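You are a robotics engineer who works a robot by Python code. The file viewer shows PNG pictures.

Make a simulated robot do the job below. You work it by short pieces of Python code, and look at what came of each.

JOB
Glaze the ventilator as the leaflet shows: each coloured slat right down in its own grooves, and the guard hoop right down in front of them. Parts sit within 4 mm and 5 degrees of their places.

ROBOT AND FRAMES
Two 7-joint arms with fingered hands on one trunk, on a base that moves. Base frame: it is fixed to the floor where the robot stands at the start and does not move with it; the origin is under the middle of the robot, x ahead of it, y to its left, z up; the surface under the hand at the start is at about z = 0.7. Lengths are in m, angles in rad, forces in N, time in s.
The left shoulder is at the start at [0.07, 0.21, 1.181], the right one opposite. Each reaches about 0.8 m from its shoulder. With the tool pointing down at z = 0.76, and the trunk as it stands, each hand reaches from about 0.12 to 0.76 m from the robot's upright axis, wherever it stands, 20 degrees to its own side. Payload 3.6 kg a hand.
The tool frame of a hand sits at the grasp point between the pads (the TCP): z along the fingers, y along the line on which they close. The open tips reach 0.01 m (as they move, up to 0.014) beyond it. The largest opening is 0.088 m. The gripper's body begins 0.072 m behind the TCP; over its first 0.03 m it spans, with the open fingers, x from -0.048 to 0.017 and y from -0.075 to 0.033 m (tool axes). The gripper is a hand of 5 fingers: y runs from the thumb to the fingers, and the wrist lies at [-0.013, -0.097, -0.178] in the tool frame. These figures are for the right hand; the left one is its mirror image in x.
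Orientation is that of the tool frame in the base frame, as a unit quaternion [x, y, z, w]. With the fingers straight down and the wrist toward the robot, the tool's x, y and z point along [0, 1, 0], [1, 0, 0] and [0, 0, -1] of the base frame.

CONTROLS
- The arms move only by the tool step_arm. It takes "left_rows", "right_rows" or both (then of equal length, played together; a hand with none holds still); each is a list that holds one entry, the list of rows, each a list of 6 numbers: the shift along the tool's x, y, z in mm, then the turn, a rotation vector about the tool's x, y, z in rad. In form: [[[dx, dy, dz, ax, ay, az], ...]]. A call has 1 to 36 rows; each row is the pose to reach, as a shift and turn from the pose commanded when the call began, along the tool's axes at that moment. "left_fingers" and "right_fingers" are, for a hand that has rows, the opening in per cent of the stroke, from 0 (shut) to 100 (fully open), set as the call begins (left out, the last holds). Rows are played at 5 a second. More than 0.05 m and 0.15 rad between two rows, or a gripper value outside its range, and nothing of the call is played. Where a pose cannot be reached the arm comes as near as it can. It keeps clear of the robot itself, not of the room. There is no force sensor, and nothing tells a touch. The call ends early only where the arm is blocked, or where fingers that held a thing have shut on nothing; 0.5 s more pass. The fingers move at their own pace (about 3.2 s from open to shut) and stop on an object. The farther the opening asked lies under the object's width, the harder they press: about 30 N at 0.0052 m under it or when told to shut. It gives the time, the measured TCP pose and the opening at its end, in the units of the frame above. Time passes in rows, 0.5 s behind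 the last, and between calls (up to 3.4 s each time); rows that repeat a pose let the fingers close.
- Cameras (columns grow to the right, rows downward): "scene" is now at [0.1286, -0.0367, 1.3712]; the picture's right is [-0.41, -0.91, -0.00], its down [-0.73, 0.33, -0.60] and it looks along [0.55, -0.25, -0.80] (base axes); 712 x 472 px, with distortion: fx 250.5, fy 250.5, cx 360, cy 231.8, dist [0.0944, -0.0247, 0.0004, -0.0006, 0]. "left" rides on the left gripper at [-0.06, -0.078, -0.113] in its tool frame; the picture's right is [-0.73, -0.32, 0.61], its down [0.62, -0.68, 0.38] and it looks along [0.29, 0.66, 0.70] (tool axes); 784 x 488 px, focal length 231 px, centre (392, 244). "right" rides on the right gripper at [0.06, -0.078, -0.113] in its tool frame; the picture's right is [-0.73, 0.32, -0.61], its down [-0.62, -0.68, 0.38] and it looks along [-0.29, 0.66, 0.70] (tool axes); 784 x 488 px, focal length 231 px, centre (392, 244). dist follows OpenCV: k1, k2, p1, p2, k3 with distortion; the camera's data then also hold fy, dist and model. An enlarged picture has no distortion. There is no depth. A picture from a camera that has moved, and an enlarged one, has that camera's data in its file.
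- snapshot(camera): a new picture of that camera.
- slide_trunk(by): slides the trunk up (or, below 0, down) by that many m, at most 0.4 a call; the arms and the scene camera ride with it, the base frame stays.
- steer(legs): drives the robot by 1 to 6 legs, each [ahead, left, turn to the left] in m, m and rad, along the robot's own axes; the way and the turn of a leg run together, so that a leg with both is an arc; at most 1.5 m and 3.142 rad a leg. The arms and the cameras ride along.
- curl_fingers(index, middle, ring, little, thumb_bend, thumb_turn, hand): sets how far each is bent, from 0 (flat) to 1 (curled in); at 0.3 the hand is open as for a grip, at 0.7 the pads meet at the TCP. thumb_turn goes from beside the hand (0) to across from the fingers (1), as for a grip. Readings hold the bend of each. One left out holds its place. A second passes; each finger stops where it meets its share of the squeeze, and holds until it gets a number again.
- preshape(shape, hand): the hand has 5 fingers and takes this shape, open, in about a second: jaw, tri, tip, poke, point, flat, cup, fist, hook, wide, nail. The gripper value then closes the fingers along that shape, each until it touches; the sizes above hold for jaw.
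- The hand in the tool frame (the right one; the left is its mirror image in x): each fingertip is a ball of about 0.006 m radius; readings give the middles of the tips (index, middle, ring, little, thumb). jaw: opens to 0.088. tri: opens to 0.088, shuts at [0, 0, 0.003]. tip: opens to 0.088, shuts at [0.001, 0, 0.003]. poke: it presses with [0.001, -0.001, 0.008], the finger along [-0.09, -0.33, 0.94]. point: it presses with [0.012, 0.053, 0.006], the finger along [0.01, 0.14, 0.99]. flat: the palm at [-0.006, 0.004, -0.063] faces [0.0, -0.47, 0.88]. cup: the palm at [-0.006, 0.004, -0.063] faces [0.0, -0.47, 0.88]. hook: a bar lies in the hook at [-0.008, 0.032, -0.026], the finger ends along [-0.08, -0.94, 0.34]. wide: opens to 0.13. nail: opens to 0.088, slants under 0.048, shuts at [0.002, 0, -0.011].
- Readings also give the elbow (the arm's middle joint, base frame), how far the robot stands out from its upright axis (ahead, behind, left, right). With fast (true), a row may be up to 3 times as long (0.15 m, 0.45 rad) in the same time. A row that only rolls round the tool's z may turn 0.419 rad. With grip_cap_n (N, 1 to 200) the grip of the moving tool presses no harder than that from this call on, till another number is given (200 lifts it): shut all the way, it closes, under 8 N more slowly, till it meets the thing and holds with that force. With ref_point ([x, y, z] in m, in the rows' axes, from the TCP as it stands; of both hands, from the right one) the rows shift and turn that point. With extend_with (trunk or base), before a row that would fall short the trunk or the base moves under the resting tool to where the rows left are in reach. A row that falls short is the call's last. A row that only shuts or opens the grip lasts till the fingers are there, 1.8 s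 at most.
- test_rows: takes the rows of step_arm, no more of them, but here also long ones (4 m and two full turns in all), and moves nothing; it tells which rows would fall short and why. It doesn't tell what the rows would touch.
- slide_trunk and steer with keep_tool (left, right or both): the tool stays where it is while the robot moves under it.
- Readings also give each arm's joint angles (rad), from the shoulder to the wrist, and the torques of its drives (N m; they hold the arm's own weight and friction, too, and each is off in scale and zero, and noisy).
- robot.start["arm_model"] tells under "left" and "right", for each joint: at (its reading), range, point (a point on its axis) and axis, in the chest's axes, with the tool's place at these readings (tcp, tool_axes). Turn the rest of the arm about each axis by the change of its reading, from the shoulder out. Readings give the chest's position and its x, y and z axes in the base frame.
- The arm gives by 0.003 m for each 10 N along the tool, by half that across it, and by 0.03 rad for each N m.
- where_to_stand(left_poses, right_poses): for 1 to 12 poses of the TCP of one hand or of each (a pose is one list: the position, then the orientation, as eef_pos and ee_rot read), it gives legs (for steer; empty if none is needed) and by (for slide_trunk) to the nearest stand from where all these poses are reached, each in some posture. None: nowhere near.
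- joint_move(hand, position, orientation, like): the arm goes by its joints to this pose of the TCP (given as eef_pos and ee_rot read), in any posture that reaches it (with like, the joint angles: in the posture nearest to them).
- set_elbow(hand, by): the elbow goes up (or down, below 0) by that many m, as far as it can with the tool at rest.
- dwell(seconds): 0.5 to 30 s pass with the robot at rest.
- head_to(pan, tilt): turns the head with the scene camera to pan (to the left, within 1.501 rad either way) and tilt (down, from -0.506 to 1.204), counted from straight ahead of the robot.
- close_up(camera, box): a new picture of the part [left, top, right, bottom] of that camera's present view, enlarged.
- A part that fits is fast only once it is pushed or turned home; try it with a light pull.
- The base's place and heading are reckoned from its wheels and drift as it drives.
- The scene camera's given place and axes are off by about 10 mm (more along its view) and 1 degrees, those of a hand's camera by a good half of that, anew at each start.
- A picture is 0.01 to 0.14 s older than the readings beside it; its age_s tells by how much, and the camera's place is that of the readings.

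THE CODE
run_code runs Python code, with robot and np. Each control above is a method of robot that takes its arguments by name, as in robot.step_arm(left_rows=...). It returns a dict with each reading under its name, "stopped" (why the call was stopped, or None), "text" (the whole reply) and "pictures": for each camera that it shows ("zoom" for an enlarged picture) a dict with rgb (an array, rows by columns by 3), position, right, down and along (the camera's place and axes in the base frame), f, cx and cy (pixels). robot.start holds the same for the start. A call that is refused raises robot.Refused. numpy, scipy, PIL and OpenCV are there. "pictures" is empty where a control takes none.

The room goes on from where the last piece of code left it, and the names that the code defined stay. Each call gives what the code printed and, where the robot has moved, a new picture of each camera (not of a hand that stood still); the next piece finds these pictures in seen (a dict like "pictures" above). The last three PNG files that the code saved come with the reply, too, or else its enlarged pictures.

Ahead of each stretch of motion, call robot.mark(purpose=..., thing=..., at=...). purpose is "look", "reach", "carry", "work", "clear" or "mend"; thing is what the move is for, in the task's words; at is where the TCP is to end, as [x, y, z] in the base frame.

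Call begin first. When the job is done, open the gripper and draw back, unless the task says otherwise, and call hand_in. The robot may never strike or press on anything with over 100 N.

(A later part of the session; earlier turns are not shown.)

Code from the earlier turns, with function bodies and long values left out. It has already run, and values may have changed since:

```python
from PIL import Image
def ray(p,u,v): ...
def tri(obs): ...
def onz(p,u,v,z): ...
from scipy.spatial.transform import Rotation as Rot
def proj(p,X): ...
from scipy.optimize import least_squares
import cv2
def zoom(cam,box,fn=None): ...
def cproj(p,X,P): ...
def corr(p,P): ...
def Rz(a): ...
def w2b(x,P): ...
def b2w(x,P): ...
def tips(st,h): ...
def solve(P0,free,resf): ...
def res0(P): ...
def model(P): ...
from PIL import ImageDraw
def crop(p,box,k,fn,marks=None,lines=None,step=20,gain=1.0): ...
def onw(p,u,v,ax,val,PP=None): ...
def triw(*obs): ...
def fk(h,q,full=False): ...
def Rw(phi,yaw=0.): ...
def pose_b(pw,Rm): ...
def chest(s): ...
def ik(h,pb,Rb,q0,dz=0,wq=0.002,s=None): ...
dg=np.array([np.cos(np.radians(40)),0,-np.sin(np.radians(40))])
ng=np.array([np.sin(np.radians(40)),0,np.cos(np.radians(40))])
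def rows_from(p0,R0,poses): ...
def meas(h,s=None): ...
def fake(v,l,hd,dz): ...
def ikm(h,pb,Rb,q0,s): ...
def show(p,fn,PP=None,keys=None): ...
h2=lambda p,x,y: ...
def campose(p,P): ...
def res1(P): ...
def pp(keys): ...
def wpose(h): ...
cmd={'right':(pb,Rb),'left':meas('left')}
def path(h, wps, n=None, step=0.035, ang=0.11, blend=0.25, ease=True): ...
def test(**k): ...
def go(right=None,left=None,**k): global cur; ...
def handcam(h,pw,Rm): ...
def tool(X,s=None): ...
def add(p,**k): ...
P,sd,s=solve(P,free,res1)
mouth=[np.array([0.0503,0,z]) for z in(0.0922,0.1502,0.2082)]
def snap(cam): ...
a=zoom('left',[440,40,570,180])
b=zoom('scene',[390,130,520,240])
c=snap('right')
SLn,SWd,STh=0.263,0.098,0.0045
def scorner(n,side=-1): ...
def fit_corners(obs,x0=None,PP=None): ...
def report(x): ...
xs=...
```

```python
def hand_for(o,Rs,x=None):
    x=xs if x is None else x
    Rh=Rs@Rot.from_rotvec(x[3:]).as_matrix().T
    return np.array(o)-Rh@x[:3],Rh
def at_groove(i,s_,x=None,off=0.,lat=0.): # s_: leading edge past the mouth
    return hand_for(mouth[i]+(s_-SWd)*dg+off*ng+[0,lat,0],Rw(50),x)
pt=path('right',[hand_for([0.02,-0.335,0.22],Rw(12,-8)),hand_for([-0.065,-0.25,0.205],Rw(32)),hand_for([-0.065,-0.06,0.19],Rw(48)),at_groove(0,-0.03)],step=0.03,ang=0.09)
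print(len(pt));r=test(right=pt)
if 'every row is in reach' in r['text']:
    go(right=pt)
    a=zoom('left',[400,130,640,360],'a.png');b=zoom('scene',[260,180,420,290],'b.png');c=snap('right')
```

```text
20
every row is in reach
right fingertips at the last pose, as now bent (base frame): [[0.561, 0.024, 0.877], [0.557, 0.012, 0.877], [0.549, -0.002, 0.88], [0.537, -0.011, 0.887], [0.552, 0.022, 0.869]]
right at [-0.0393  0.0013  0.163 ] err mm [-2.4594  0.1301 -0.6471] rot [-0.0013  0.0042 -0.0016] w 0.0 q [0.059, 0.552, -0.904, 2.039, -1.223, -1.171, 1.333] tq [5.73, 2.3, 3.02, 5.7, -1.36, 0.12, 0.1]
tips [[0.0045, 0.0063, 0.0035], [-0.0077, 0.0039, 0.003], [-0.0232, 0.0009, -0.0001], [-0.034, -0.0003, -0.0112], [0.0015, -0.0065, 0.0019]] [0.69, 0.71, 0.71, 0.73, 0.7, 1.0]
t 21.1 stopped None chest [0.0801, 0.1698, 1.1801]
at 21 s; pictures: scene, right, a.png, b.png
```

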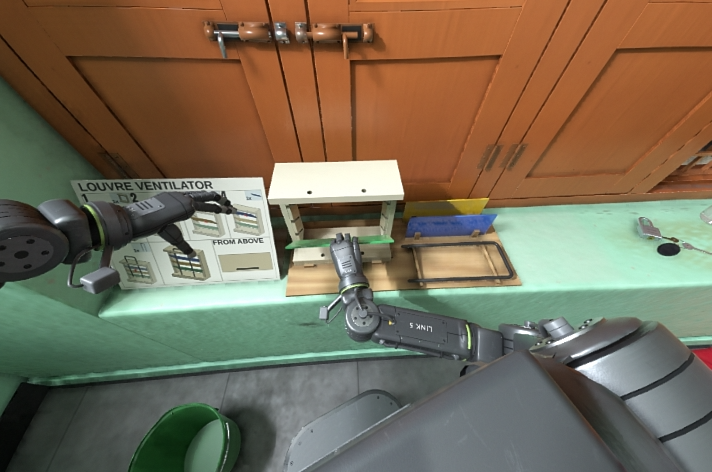

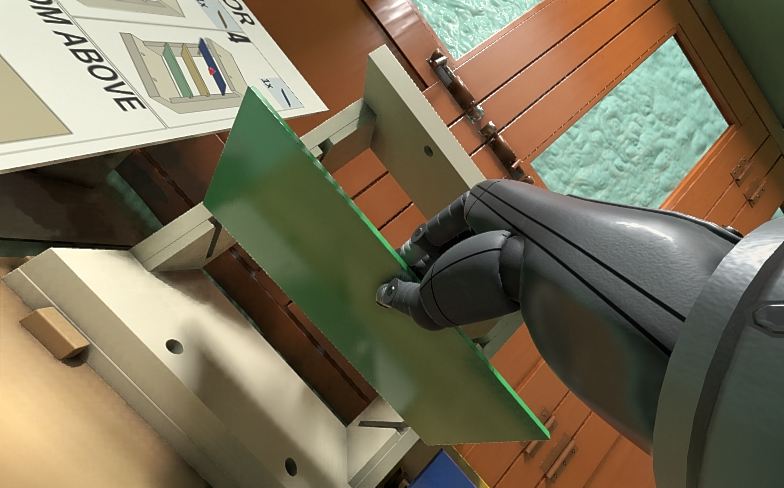

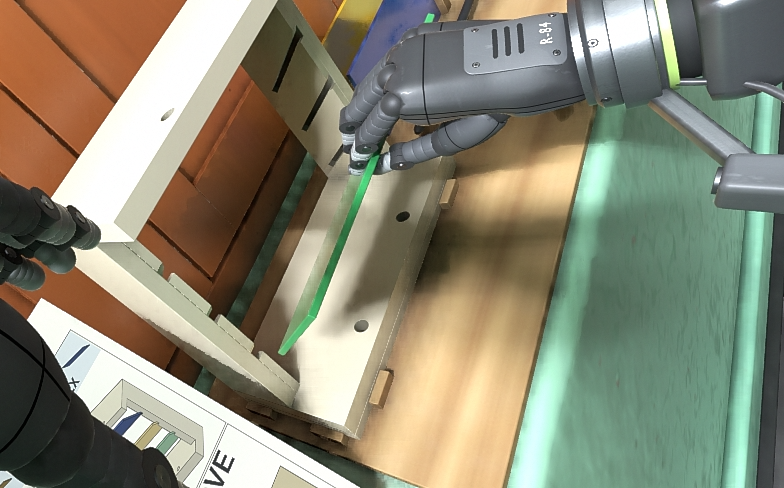

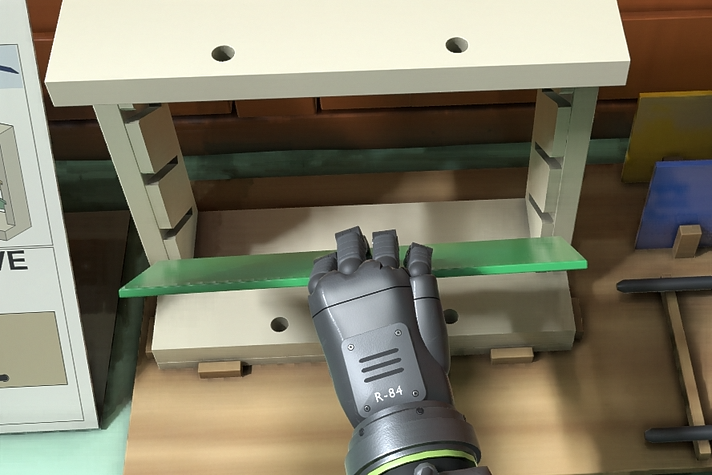

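```python
from scipy.ndimage import map_coordinates,gaussian_filter
import itertools
def box_edges(lo,hi):
    E=[]
    for ax in range(3):
        o=[i for i in range(3) if i!=ax]
        for s1,s2 in itertools.product((0,1),(0,1)):
            a=np.array(lo,float);a[o[0]]=(lo,hi)[s1][o[0]];a[o[1]]=(lo,hi)[s2][o[1]];b=a.copy();b[ax]=hi[ax]
            E.append((a,b,np.eye(3)[o[0]]*(2*s1-1),np.eye(3)[o[1]]*(2*s2-1)))
    return E
def frame_boxes():
    g=P;w=g['W']/2
    return [([0,-w,g['H']-g['t']],[g['D'],w,g['H']]),([0,-w,0],[g['D'],w,g['tb']]),([g['v0'],w-g['tj'],g['tb']],[g['D'],w,g['H']-g['t']]),([g['v0'],-w,g['tb']],[g['D'],-w+g['tj'],g['H']-g['t']])]
def hit_box(o,X,lo,hi,m=-0.0004):
    d=X-o;d=np.where(abs(d)<1e-12,1e-12,d);t1=(np.array(lo)-m-o)/d;t2=(np.array(hi)+m-o)/d
    tn=np.minimum(t1,t2).max(1);tf=np.maximum(t1,t2).min(1);return (tn<tf)&(tn<1)&(tf>0)
def hit_sph(o,X,c,r):
    d=X-o;t=np.clip(((c-o)@d.T)/(d*d).sum(1),0,1);return np.linalg.norm(o+t[:,None]*d-c,axis=1)<r
HM={'right':np.array([(365,290),(385,240),(470,170),(620,185),(784,205),(784,488),(640,488),(560,400),(515,330),(430,345),(370,320)],np.float32),
'left':np.array([(0,230),(130,250),(300,192),(392,232),(360,280),(442,365),(438,400),(280,345),(210,430),(190,488),(0,488)],np.float32)}
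def hand_occ(p,o,X,PP):
    occ=np.zeros(len(X),bool)
    for h in('right','left'):
        if p['cam']==h:
            uv=(cproj(p,w2b(X,P),PP)-[p['cx'],p['cy']])/p['f']*231.1+[392,244]
            occ|=np.array([cv2.pointPolygonTest(HM[h],(float(u),float(v)),False)>=0 for u,v in uv])
        else:
            p0,R0=wpose(h)
            for c,r in(([-0.012,0.015,-0.025],0.042),([-0.012,-0.02,-0.07],0.048),([-0.012,-0.06,-0.125],0.045),([-0.013,-0.097,-0.178],0.055)): occ|=hit_sph(o,X,p0+R0@c,r)
    return occ
SBOX=([-SLn/2,-STh/2,0],[SLn/2,STh/2,SWd])
placed=[]
def samp(a,b,ds):
    n=max(2,int(np.linalg.norm(b-a)/ds));t=(np.arange(n)+.5)/n;return a+t[:,None]*(b-a),np.tile((b-a)/np.linalg.norm(b-a),(n,1))
def search(p,X,Tn,PP,rad):
    if len(X)==0: return np.zeros(0,int),np.zeros((0,2)),np.zeros((0,2))
    if 'sm' not in p: p['sm']=gaussian_filter(np.sqrt(p['rgb']/255.)*255,(1,1,0))
    Xb=w2b(X,P);uv=cproj(p,Xb,PP);t=cproj(p,w2b(X+1e-4*Tn,P),PP)-uv;t/=np.linalg.norm(t,axis=1)[:,None];n=np.stack([-t[:,1],t[:,0]],1)
    dep=(Xb-p['position'])@p['along'];h,w=p['rgb'].shape[:2]
    rp=np.clip(rad*p['f']/np.maximum(dep,0.02),2.5,40);R_=int(rp.max())+1;s_=np.arange(-R_,R_+.01,0.5)
    ok=(dep>0.02)&(uv[:,0]>rp)&(uv[:,0]<w-1-rp)&(uv[:,1]>rp)&(uv[:,1]<h-1-rp)
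    prof=0
    for k in(-2,0,2):
        q=uv[:,None]+s_[None,:,None]*n[:,None]+k*t[:,None]
        prof=prof+np.stack([map_coordinates(p['sm'][...,ch],[q[...,1],q[...,0]],order=1,mode='nearest') for ch in range(3)],-1)/3
    g=np.linalg.norm(np.gradient(prof,0.5,axis=1),axis=2)
    pk=np.zeros_like(g,bool);pk[:,1:-1]=(g[:,1:-1]>=g[:,:-2])&(g[:,1:-1]>=g[:,2:])
    sc_=g*pk*np.exp(-(s_[None]/rp[:,None])**2)*(abs(s_[None])<=rp[:,None]);j=np.clip(sc_.argmax(1),1,len(s_)-2);i=np.arange(len(X))
    ok&=sc_[i,j]>2.0
    dd=0.5*(g[i,j-1]-g[i,j+1])/np.minimum(g[i,j-1]-2*g[i,j]+g[i,j+1],-1e-6)
    q=uv+(s_[j]+0.5*np.clip(dd,-1,1))[:,None]*n
    return np.where(ok)[0],q[ok],n[ok]
def slat_w(x):
    p0,R0=wpose('right');return p0+R0@x[:3],R0@Rot.from_rotvec(x[3:]).as_matrix()
def slat_samples(ol):
    S=[samp(a,b,0.003) for a,b,n1,n2 in box_edges(*SBOX) if ((ol-a)@n1>0)!=((ol-a)@n2>0)]
    return np.concatenate([q[0] for q in S]),np.concatenate([q[1] for q in S])
def edgefit(pics,x,rads=(0.004,0.0025,0.0015,0.001),samples=slat_samples,isbox=True,draw=True):
    cams=sorted({p['cam'] for p in pics});z=np.r_[x,np.zeros(6*len(cams))];x0=np.array(x)
    for p in pics: p['id']='t'+p['cam']
    def mk(z):
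        PP=dict(P)
        for k,c in enumerate(cams):
            for i in range(6): PP['t'+c+str(i)]=z[6+6*k+i]
        return PP
    FB=frame_boxes();S=[samp(a,b,0.005) for bx in FB for a,b,_,_ in box_edges(*bx) if not(a[2]==0 and b[2]==0)]
    FX=np.concatenate([q[0] for q in S]);FT=np.concatenate([q[1] for q in S])
    for rad in rads:
        PP=mk(z);so,sR=slat_w(z[:6]);M=[]
        for p in pics:
            o=b2w(campose(p,PP)[0],P)
            def vis(X,own):
                occ=hand_occ(p,o,X,PP)
                for bx in FB: occ|=hit_box(o,X,*bx,m=(0.001 if own else -0.0003))
                for a,Rm in placed+([] if own or not isbox else [(so,sR)]): occ|=hit_box((o-a)@Rm,(X-a)@Rm,*SBOX,m=0.002)
                return ~occ
            k=vis(FX,False);i,q,n=search(p,FX[k],FT[k],PP,min(rad,0.003));M.append((p,0,FX[k][i],q,n))
            X,Tn=samples((o-so)@sR);k=vis(X@sR.T+so,True);i,q,n=search(p,X[k]@sR.T+so,Tn[k]@sR.T,PP,rad);M.append((p,1,X[k][i],q,n))
        def f(z,split=False):
            PP=mk(z);so,sR=slat_w(z[:6]);r=[]
            for p,kind,X,q,n in M:
                r.append(((cproj(p,w2b(X@sR.T+so if kind else X,P),PP)-q)*n).sum(1) if len(X) else np.zeros(0))
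            if split: return r
            return np.concatenate(r+[z[6:]/np.tile([.001]*3+[.002]*3,len(cams)),(z[:6]-x0)/np.array([.02]*3+[.2]*3)])
        z=least_squares(f,z,loss='cauchy',f_scale=max(1,rad*1000),x_scale=0.01,max_nfev=25).x
    print([(m_[0]['cam'],m_[1],len(r),round(float(np.median(abs(r))),2)) for m_,r in zip(M,f(z,True)) if len(r)]);print('cam shifts',np.round(z[6:].reshape(-1,6)*1000,1).tolist())
    PP=mk(z);so,sR=slat_w(z[:6]);ims=[]
    for p in pics:
        im=Image.fromarray(p['rgb']);d=ImageDraw.Draw(im)
        for m_ in M:
            if m_[0] is p and len(m_[2]):
                for u,v in cproj(p,w2b(m_[2]@sR.T+so if m_[1] else m_[2],P),PP): d.rectangle([u,v,u+1,v+1],fill='red' if m_[1] else 'blue')
        ims.append(im)
    sheet=Image.new('RGB',(1568,488*((len(ims)+1)//2)))
    for k,im in enumerate(ims): sheet.paste(im,(784*(k%2),488*(k//2)))
    if draw: sheet.save('fit.png')
    return z[:6],PP
def greport(x,i):
    so,sR=slat_w(x);print('in hand mm',x[:3]*1000,'deg',np.degrees(x[3:]))
    for n in('TL','TR','BL','BR'):
        d=so+sR@scorner(n,0)-mouth[i];print(n,'along %.1f normal %.1f lat %.1f'%(1000*d@dg,1000*d@ng,1000*d[1]))
    print('rot err deg',np.degrees(Rot.from_matrix(Rw(50).T@sR).as_rotvec()))
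xs=fit_corners([(c,'TL',-1,249,86),(c,'BL',-1,203,203),(c,'BR',-1,426,445),(c,'TR',-1,550,439),(b,'TL',1,119,291),(b,'BL',1,159,260),(b,'BR',1,560,237),(b,'TR',1,587,261),(a,'TL',-1,317,317),(a,'BL',-1,284,355)],xs)
def slatpics(): return [zoom('left',[400,140,600,340]),zoom('scene',[270,180,410,275]),zoom('right',[100,40,420,300]),zoom('right',[260,290,580,488])]
pics=slatpics();xs,PP=edgefit(pics,xs);greport(xs,0)
```

```text
res [-2.6 -0.1 -1.5 -0.1  1.7  1.  -0.7  2.7 -1.4 -1.4 -2.8  1.2  1.5 -1.7  0.8 -1.8 -1.4 -1.8 -0.5 -2.1]
[('left', 0, 450, 0.25), ('left', 1, 121, 0.39), ('scene', 0, 410, 0.26), ('scene', 1, 182, 0.55), ('right', 0, 211, 0.38), ('right', 1, 99, 0.65), ('right', 0, 87, 0.34), ('right', 1, 120, 1.12)]
cam shifts [[-1.0, -0.4, 0.3, 1.7, 1.3, -0.6], [-2.5, 1.4, 0.5, 0.4, 4.9, 0.8], [-0.2, -1.2, 0.3, -1.5, 0.0, -0.7]]
in hand mm [ -2.2782   3.8222 -14.5036] deg [12.5191 -0.2748 14.0339]
TL along -127.9 normal -3.4 lat 131.2
TR along -130.1 normal 1.9 lat -131.7
BL along -30.4 normal -13.2 lat 130.2
BR along -32.6 normal -7.9 lat -132.7
rot err deg [ 5.7334 -0.5447 -1.1217]
at 21 s; pictures: fit.png
```

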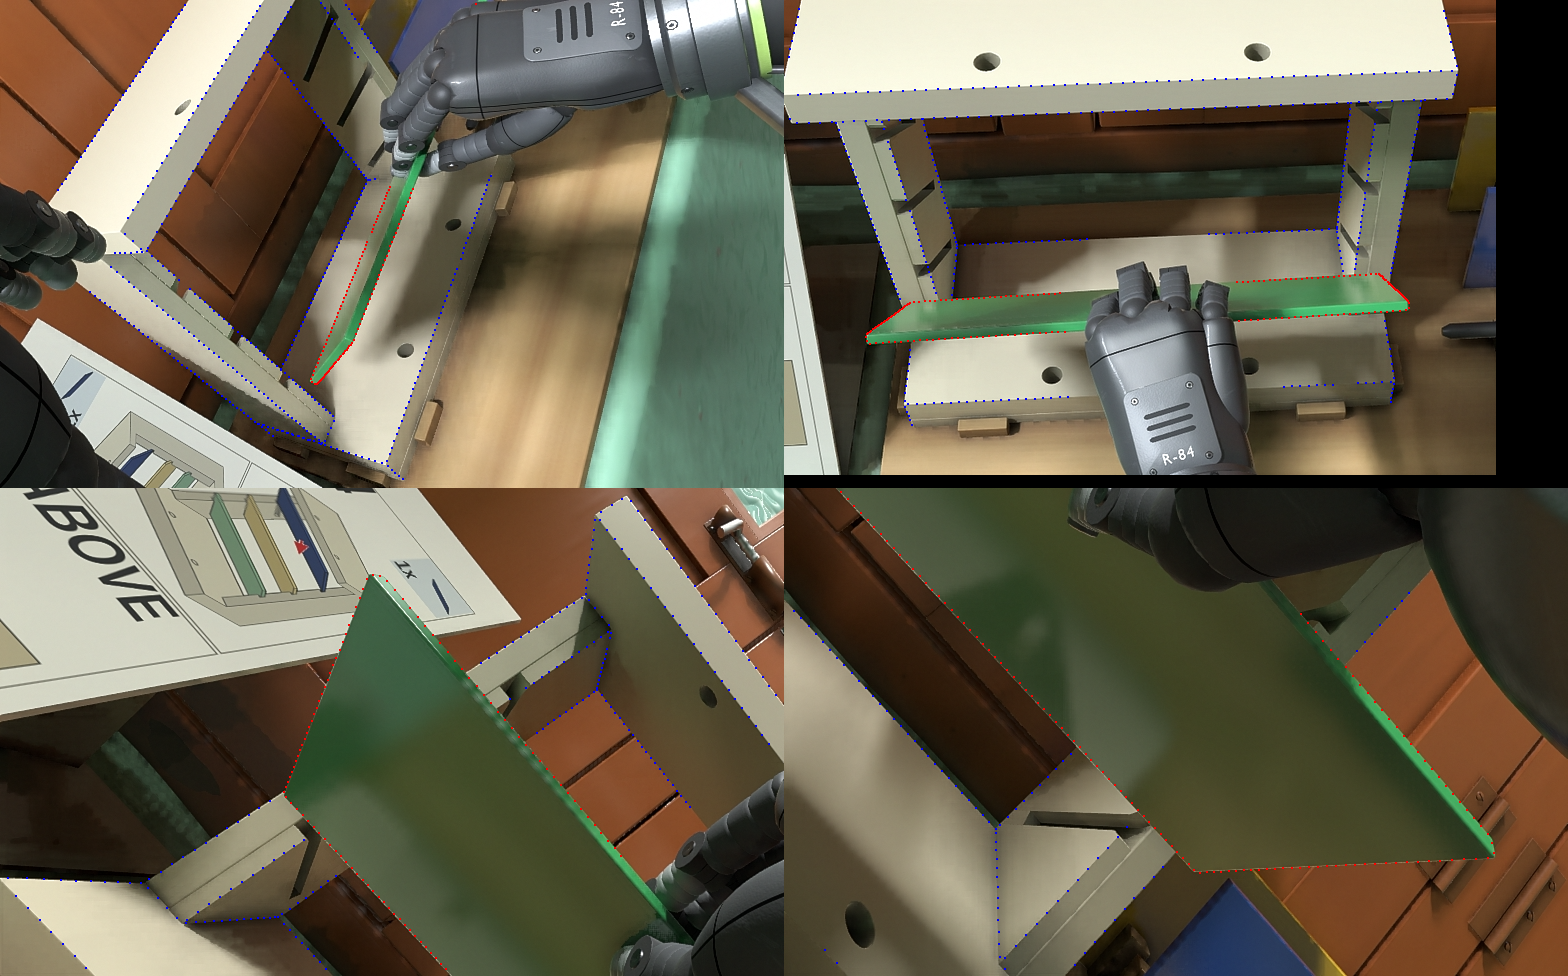

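```python
def rel_cmd(x):
    so,sR=slat_w(x);pc=b2w(cmd['right'][0],P);Rc_=Rz(-P['yaw'])@cmd['right'][1]
    return np.r_[Rc_.T@(so-pc),Rot.from_matrix(Rc_.T@sR).as_rotvec()]
xc=rel_cmd(xs)
go(right=path('right',[at_groove(0,-0.007,xc)],n=4))
pics=slatpics();xs,PP=edgefit(pics,xs);greport(xs,0)
```

```text
right at [-0.0184  0.0012  0.1498] err mm [-1.522  -0.4246 -0.3065] rot [-0.0014  0.0041  0.001 ] w 0.0 q [0.093, 0.539, -0.915, 1.887, -1.374, -1.143, 1.511] tq [7.24, 1.38, 3.14, 5.57, -1.4, -0.22, 0.1]
tips [[0.0045, 0.0063, 0.0035], [-0.0077, 0.0039, 0.003], [-0.0232, 0.0009, -0.0001], [-0.034, -0.0003, -0.0112], [0.0015, -0.0065, 0.0019]] [0.69, 0.71, 0.71, 0.72, 0.7, 1.0]
t 22.4 stopped None chest [0.0803, 0.1697, 1.1801]
[('left', 0, 424, 0.27), ('left', 1, 145, 0.28), ('scene', 0, 405, 0.3), ('scene', 1, 181, 0.42), ('right', 0, 194, 0.31), ('right', 1, 100, 0.26), ('right', 0, 71, 0.59), ('right', 1, 119, 0.38)]
cam shifts [[-0.9, -0.4, 0.3, 1.8, 0.9, 0.3], [-2.7, -0.4, -0.2, -1.0, 3.1, -0.2], [0.1, -0.6, 0.3, -0.2, -0.3, -1.0]]
in hand mm [ -2.3624   2.8784 -12.7904] deg [12.0708 -0.2008 13.8815]
TL along -103.3 normal -0.1 lat 130.6
TR along -102.3 normal 1.1 lat -132.4
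BL along -5.3 normal 0.6 lat 131.0
BR along -4.3 normal 1.9 lat -132.0
rot err deg [-0.4442  0.2165 -0.2705]
at 22 s; pictures: scene, right, fit.png
```

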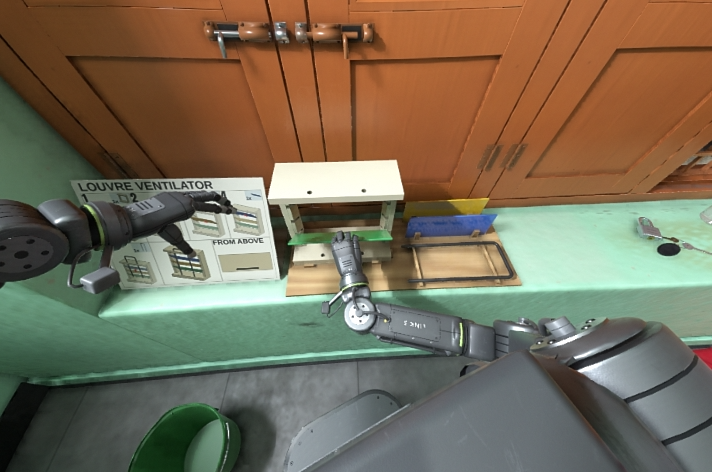

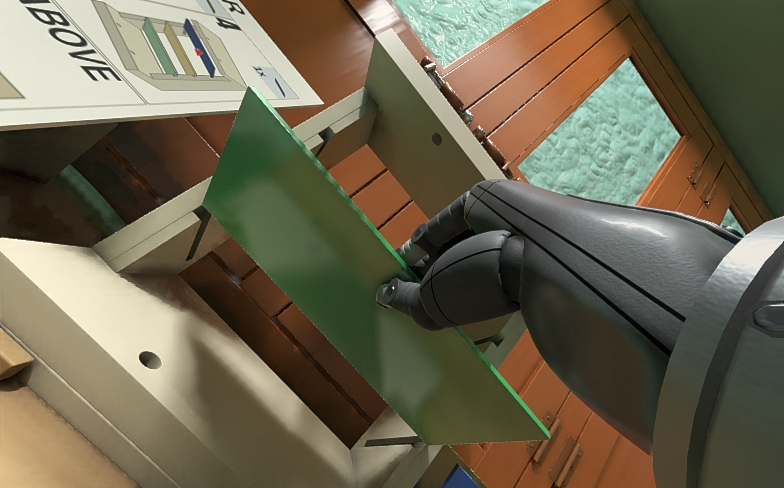

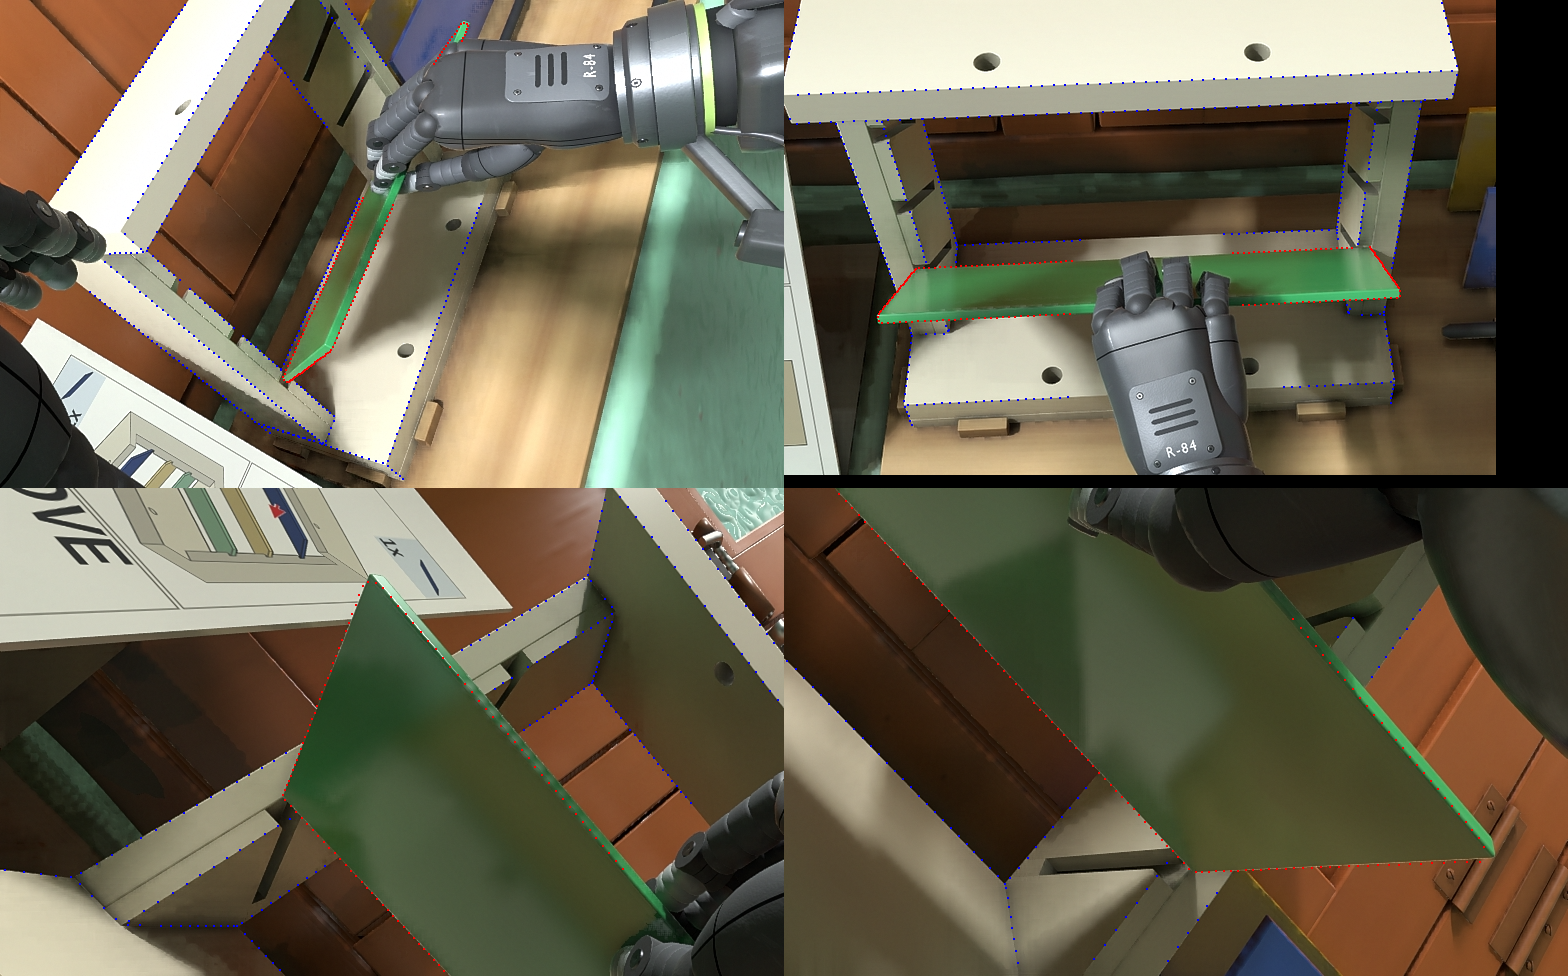

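```python
def slat_samples2(ol):
    S=[samp(a,b,0.003) for a,b,n1,n2 in box_edges(*SBOX) if ((ol-a)@n1>0) or ((ol-a)@n2>0)]
    return np.concatenate([q[0] for q in S]),np.concatenate([q[1] for q in S])
xs[2]=-0.015
xs,PP=edgefit(pics,xs,samples=slat_samples2,draw=False);greport(xs,0)
def corner_views(i,fn='v.png',extra=None):
    sheet=Image.new('RGB',(1500,976))
    for k,cam in enumerate(('scene','right','left')):
        f_=snap(cam)
        for j,sg in enumerate((1,-1)):
            X=w2b(mouth[i]+[0,sg*0.13,0]+(0 if extra is None else extra),P);u,v=cproj(f_,X,P)
            z=zoom(cam,[u-30,v-30,u+30,min(v+30,f_['rgb'].shape[0])]);u,v=cproj(z,X,P);r_=110 if cam!='right' else 170
            sheet.paste(Image.fromarray(z['rgb']).crop((int(u-r_),int(v-r_),int(u+r_),int(v+r_))).resize((488,488),Image.BICUBIC),(500*k,488*j))
    sheet.save(fn)
corner_views(0)
```

```text
[('left', 0, 423, 0.27), ('left', 1, 223, 0.45), ('scene', 0, 405, 0.26), ('scene', 1, 242, 0.68), ('right', 0, 194, 0.41), ('right', 1, 134, 0.87), ('right', 0, 73, 0.5), ('right', 1, 148, 1.06)]
cam shifts [[-1.1, -0.5, 0.3, 1.3, 1.6, -0.4], [-3.4, 0.1, -0.2, 0.5, 5.9, 0.7], [-0.2, -1.2, 0.3, -1.4, 0.0, -0.7]]
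in hand mm [ -2.4958   3.8405 -14.3996] deg [12.7229 -0.1713 13.9067]
TL along -105.0 normal 0.5 lat 130.7
TR along -104.2 normal 1.7 lat -132.3
BL along -7.0 normal 0.2 lat 131.0
BR along -6.2 normal 1.3 lat -132.0
rot err deg [ 0.2053  0.1682 -0.2451]
at 22 s; pictures: v.png
```

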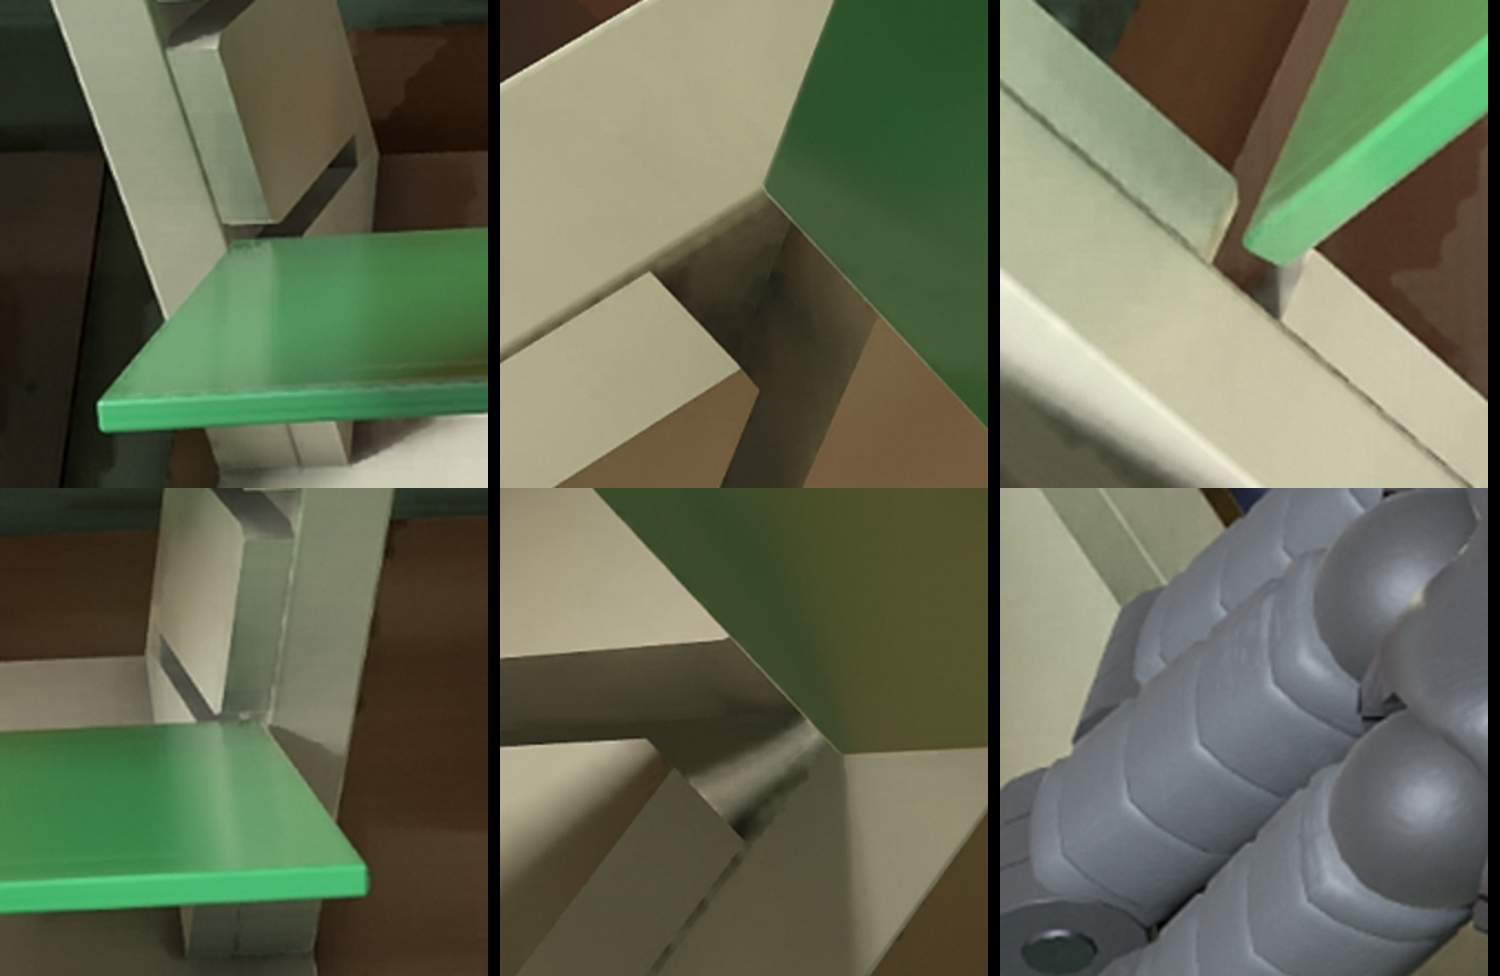

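```python
xc=rel_cmd(xs)
go(right=[pose_b(*at_groove(0,s_,xc)) for s_ in(-0.004,-0.001,0.002,0.005,0.009,0.014,0.02)])
pics=slatpics();xs,PP=edgefit(pics,xs,samples=slat_samples2,draw=False);greport(xs,0);corner_views(0)
```

```text
right at [0.0023 0.0032 0.1322] err mm [-0.4948  0.8595 -0.0085] rot [-0.0021  0.0019 -0.0004] w 0.0 q [0.129, 0.511, -0.911, 1.773, -1.396, -1.119, 1.587] tq [7.27, 2.07, 3.61, 5.52, -1.37, -0.31, 0.11]
tips [[0.0045, 0.0063, 0.0035], [-0.0077, 0.0039, 0.003], [-0.022, 0.0003, 0.0003], [-0.034, -0.0003, -0.0112], [0.0015, -0.0065, 0.0019]] [0.69, 0.71, 0.71, 0.73, 0.7, 1.0]
t 24.3 stopped None chest [0.0803, 0.1698, 1.1801]
[('left', 0, 390, 0.28), ('left', 1, 205, 0.46), ('scene', 0, 413, 0.26), ('scene', 1, 221, 0.71), ('right', 0, 173, 0.53), ('right', 1, 124, 0.53), ('right', 0, 73, 0.4), ('right', 1, 140, 0.72)]
cam shifts [[-1.4, -0.6, 0.5, 0.7, 2.6, -0.9], [-2.5, 1.5, 0.8, -0.1, 6.7, -0.8], [-0.3, -1.1, 0.4, -1.3, 0.2, -0.5]]
in hand mm [ -2.9786   3.7581 -14.9204] deg [13.0825 -0.3295 13.9077]
TL along -77.3 normal 0.9 lat 132.3
TR along -78.6 normal 0.7 lat -130.7
BL along 20.7 normal 0.5 lat 131.8
BR along 19.4 normal 0.3 lat -131.2
rot err deg [ 0.2118 -0.2871  0.0468]
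at 24 s; pictures: scene, right, v.png
```

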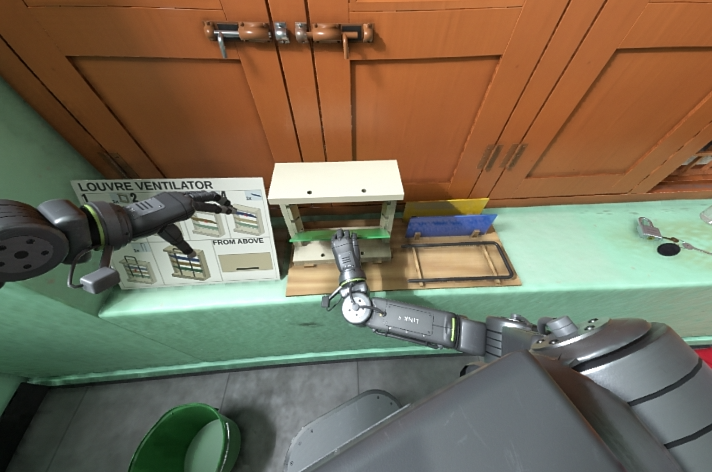

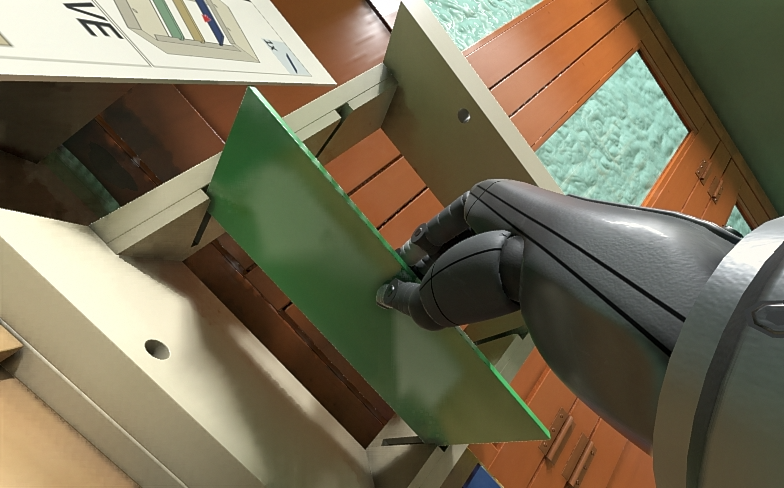

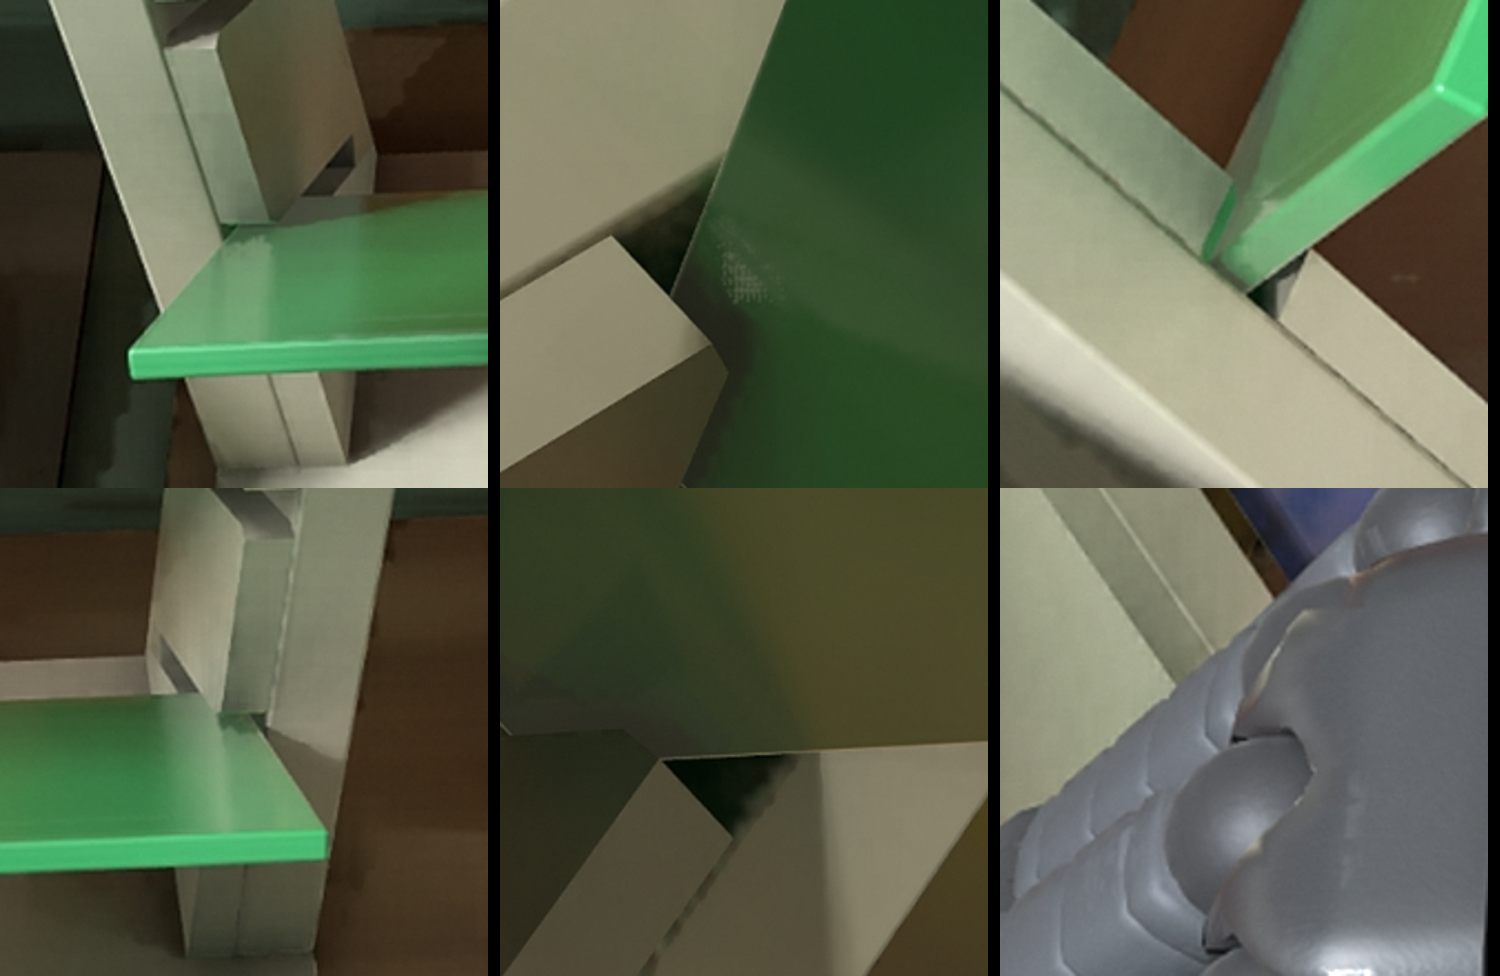

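```python
xc=(xc+rel_cmd(xs))/2
go(right=[pose_b(*at_groove(0,s_,xc)) for s_ in(0.027,0.036,0.045,0.054,0.062,0.068,0.0715,0.0738)])
pics=slatpics();xs,PP=edgefit(pics,xs,samples=slat_samples2);greport(xs,0);corner_views(0,extra=0.06*dg)
```

```text
right at [0.0411 0.0015 0.098 ] err mm [-2.7    -0.4856  0.6214] rot [-0.0034  0.0038 -0.0026] w 0.0 q [0.209, 0.468, -0.909, 1.543, -1.44, -1.061, 1.751] tq [9.15, 1.43, 3.65, 4.77, -1.11, -0.41, 0.09]
tips [[0.0059, 0.0057, 0.0038], [-0.0077, 0.0039, 0.003], [-0.022, 0.0003, 0.0003], [-0.034, -0.0003, -0.0112], [0.0015, -0.0065, 0.0019]] [0.69, 0.71, 0.71, 0.73, 0.7, 1.0]
t 26.3 stopped None chest [0.08, 0.1698, 1.1801]
[('left', 0, 398, 0.25), ('left', 1, 159, 0.48), ('scene', 0, 403, 0.27), ('scene', 1, 188, 0.66), ('right', 0, 158, 0.27), ('right', 1, 109, 0.3), ('right', 0, 75, 0.26), ('right', 1, 123, 0.43)]
cam shifts [[-1.5, -0.6, 0.8, 0.9, 2.8, -0.5], [-1.8, 1.6, 2.4, 0.5, 4.0, -1.3], [-0.4, -1.8, 0.6, -2.4, 0.3, -0.6]]
in hand mm [ -2.6426   4.4597 -14.5759] deg [13.1811 -0.0421 13.6686]
TL along -26.0 normal -0.4 lat 131.1
TR along -26.2 normal 0.7 lat -131.9
BL along 72.0 normal -0.9 lat 131.0
BR along 71.8 normal 0.1 lat -132.0
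rot err deg [ 0.3417 -0.0433 -0.2213]
at 26 s; pictures: scene, right, fit.png, v.png
```

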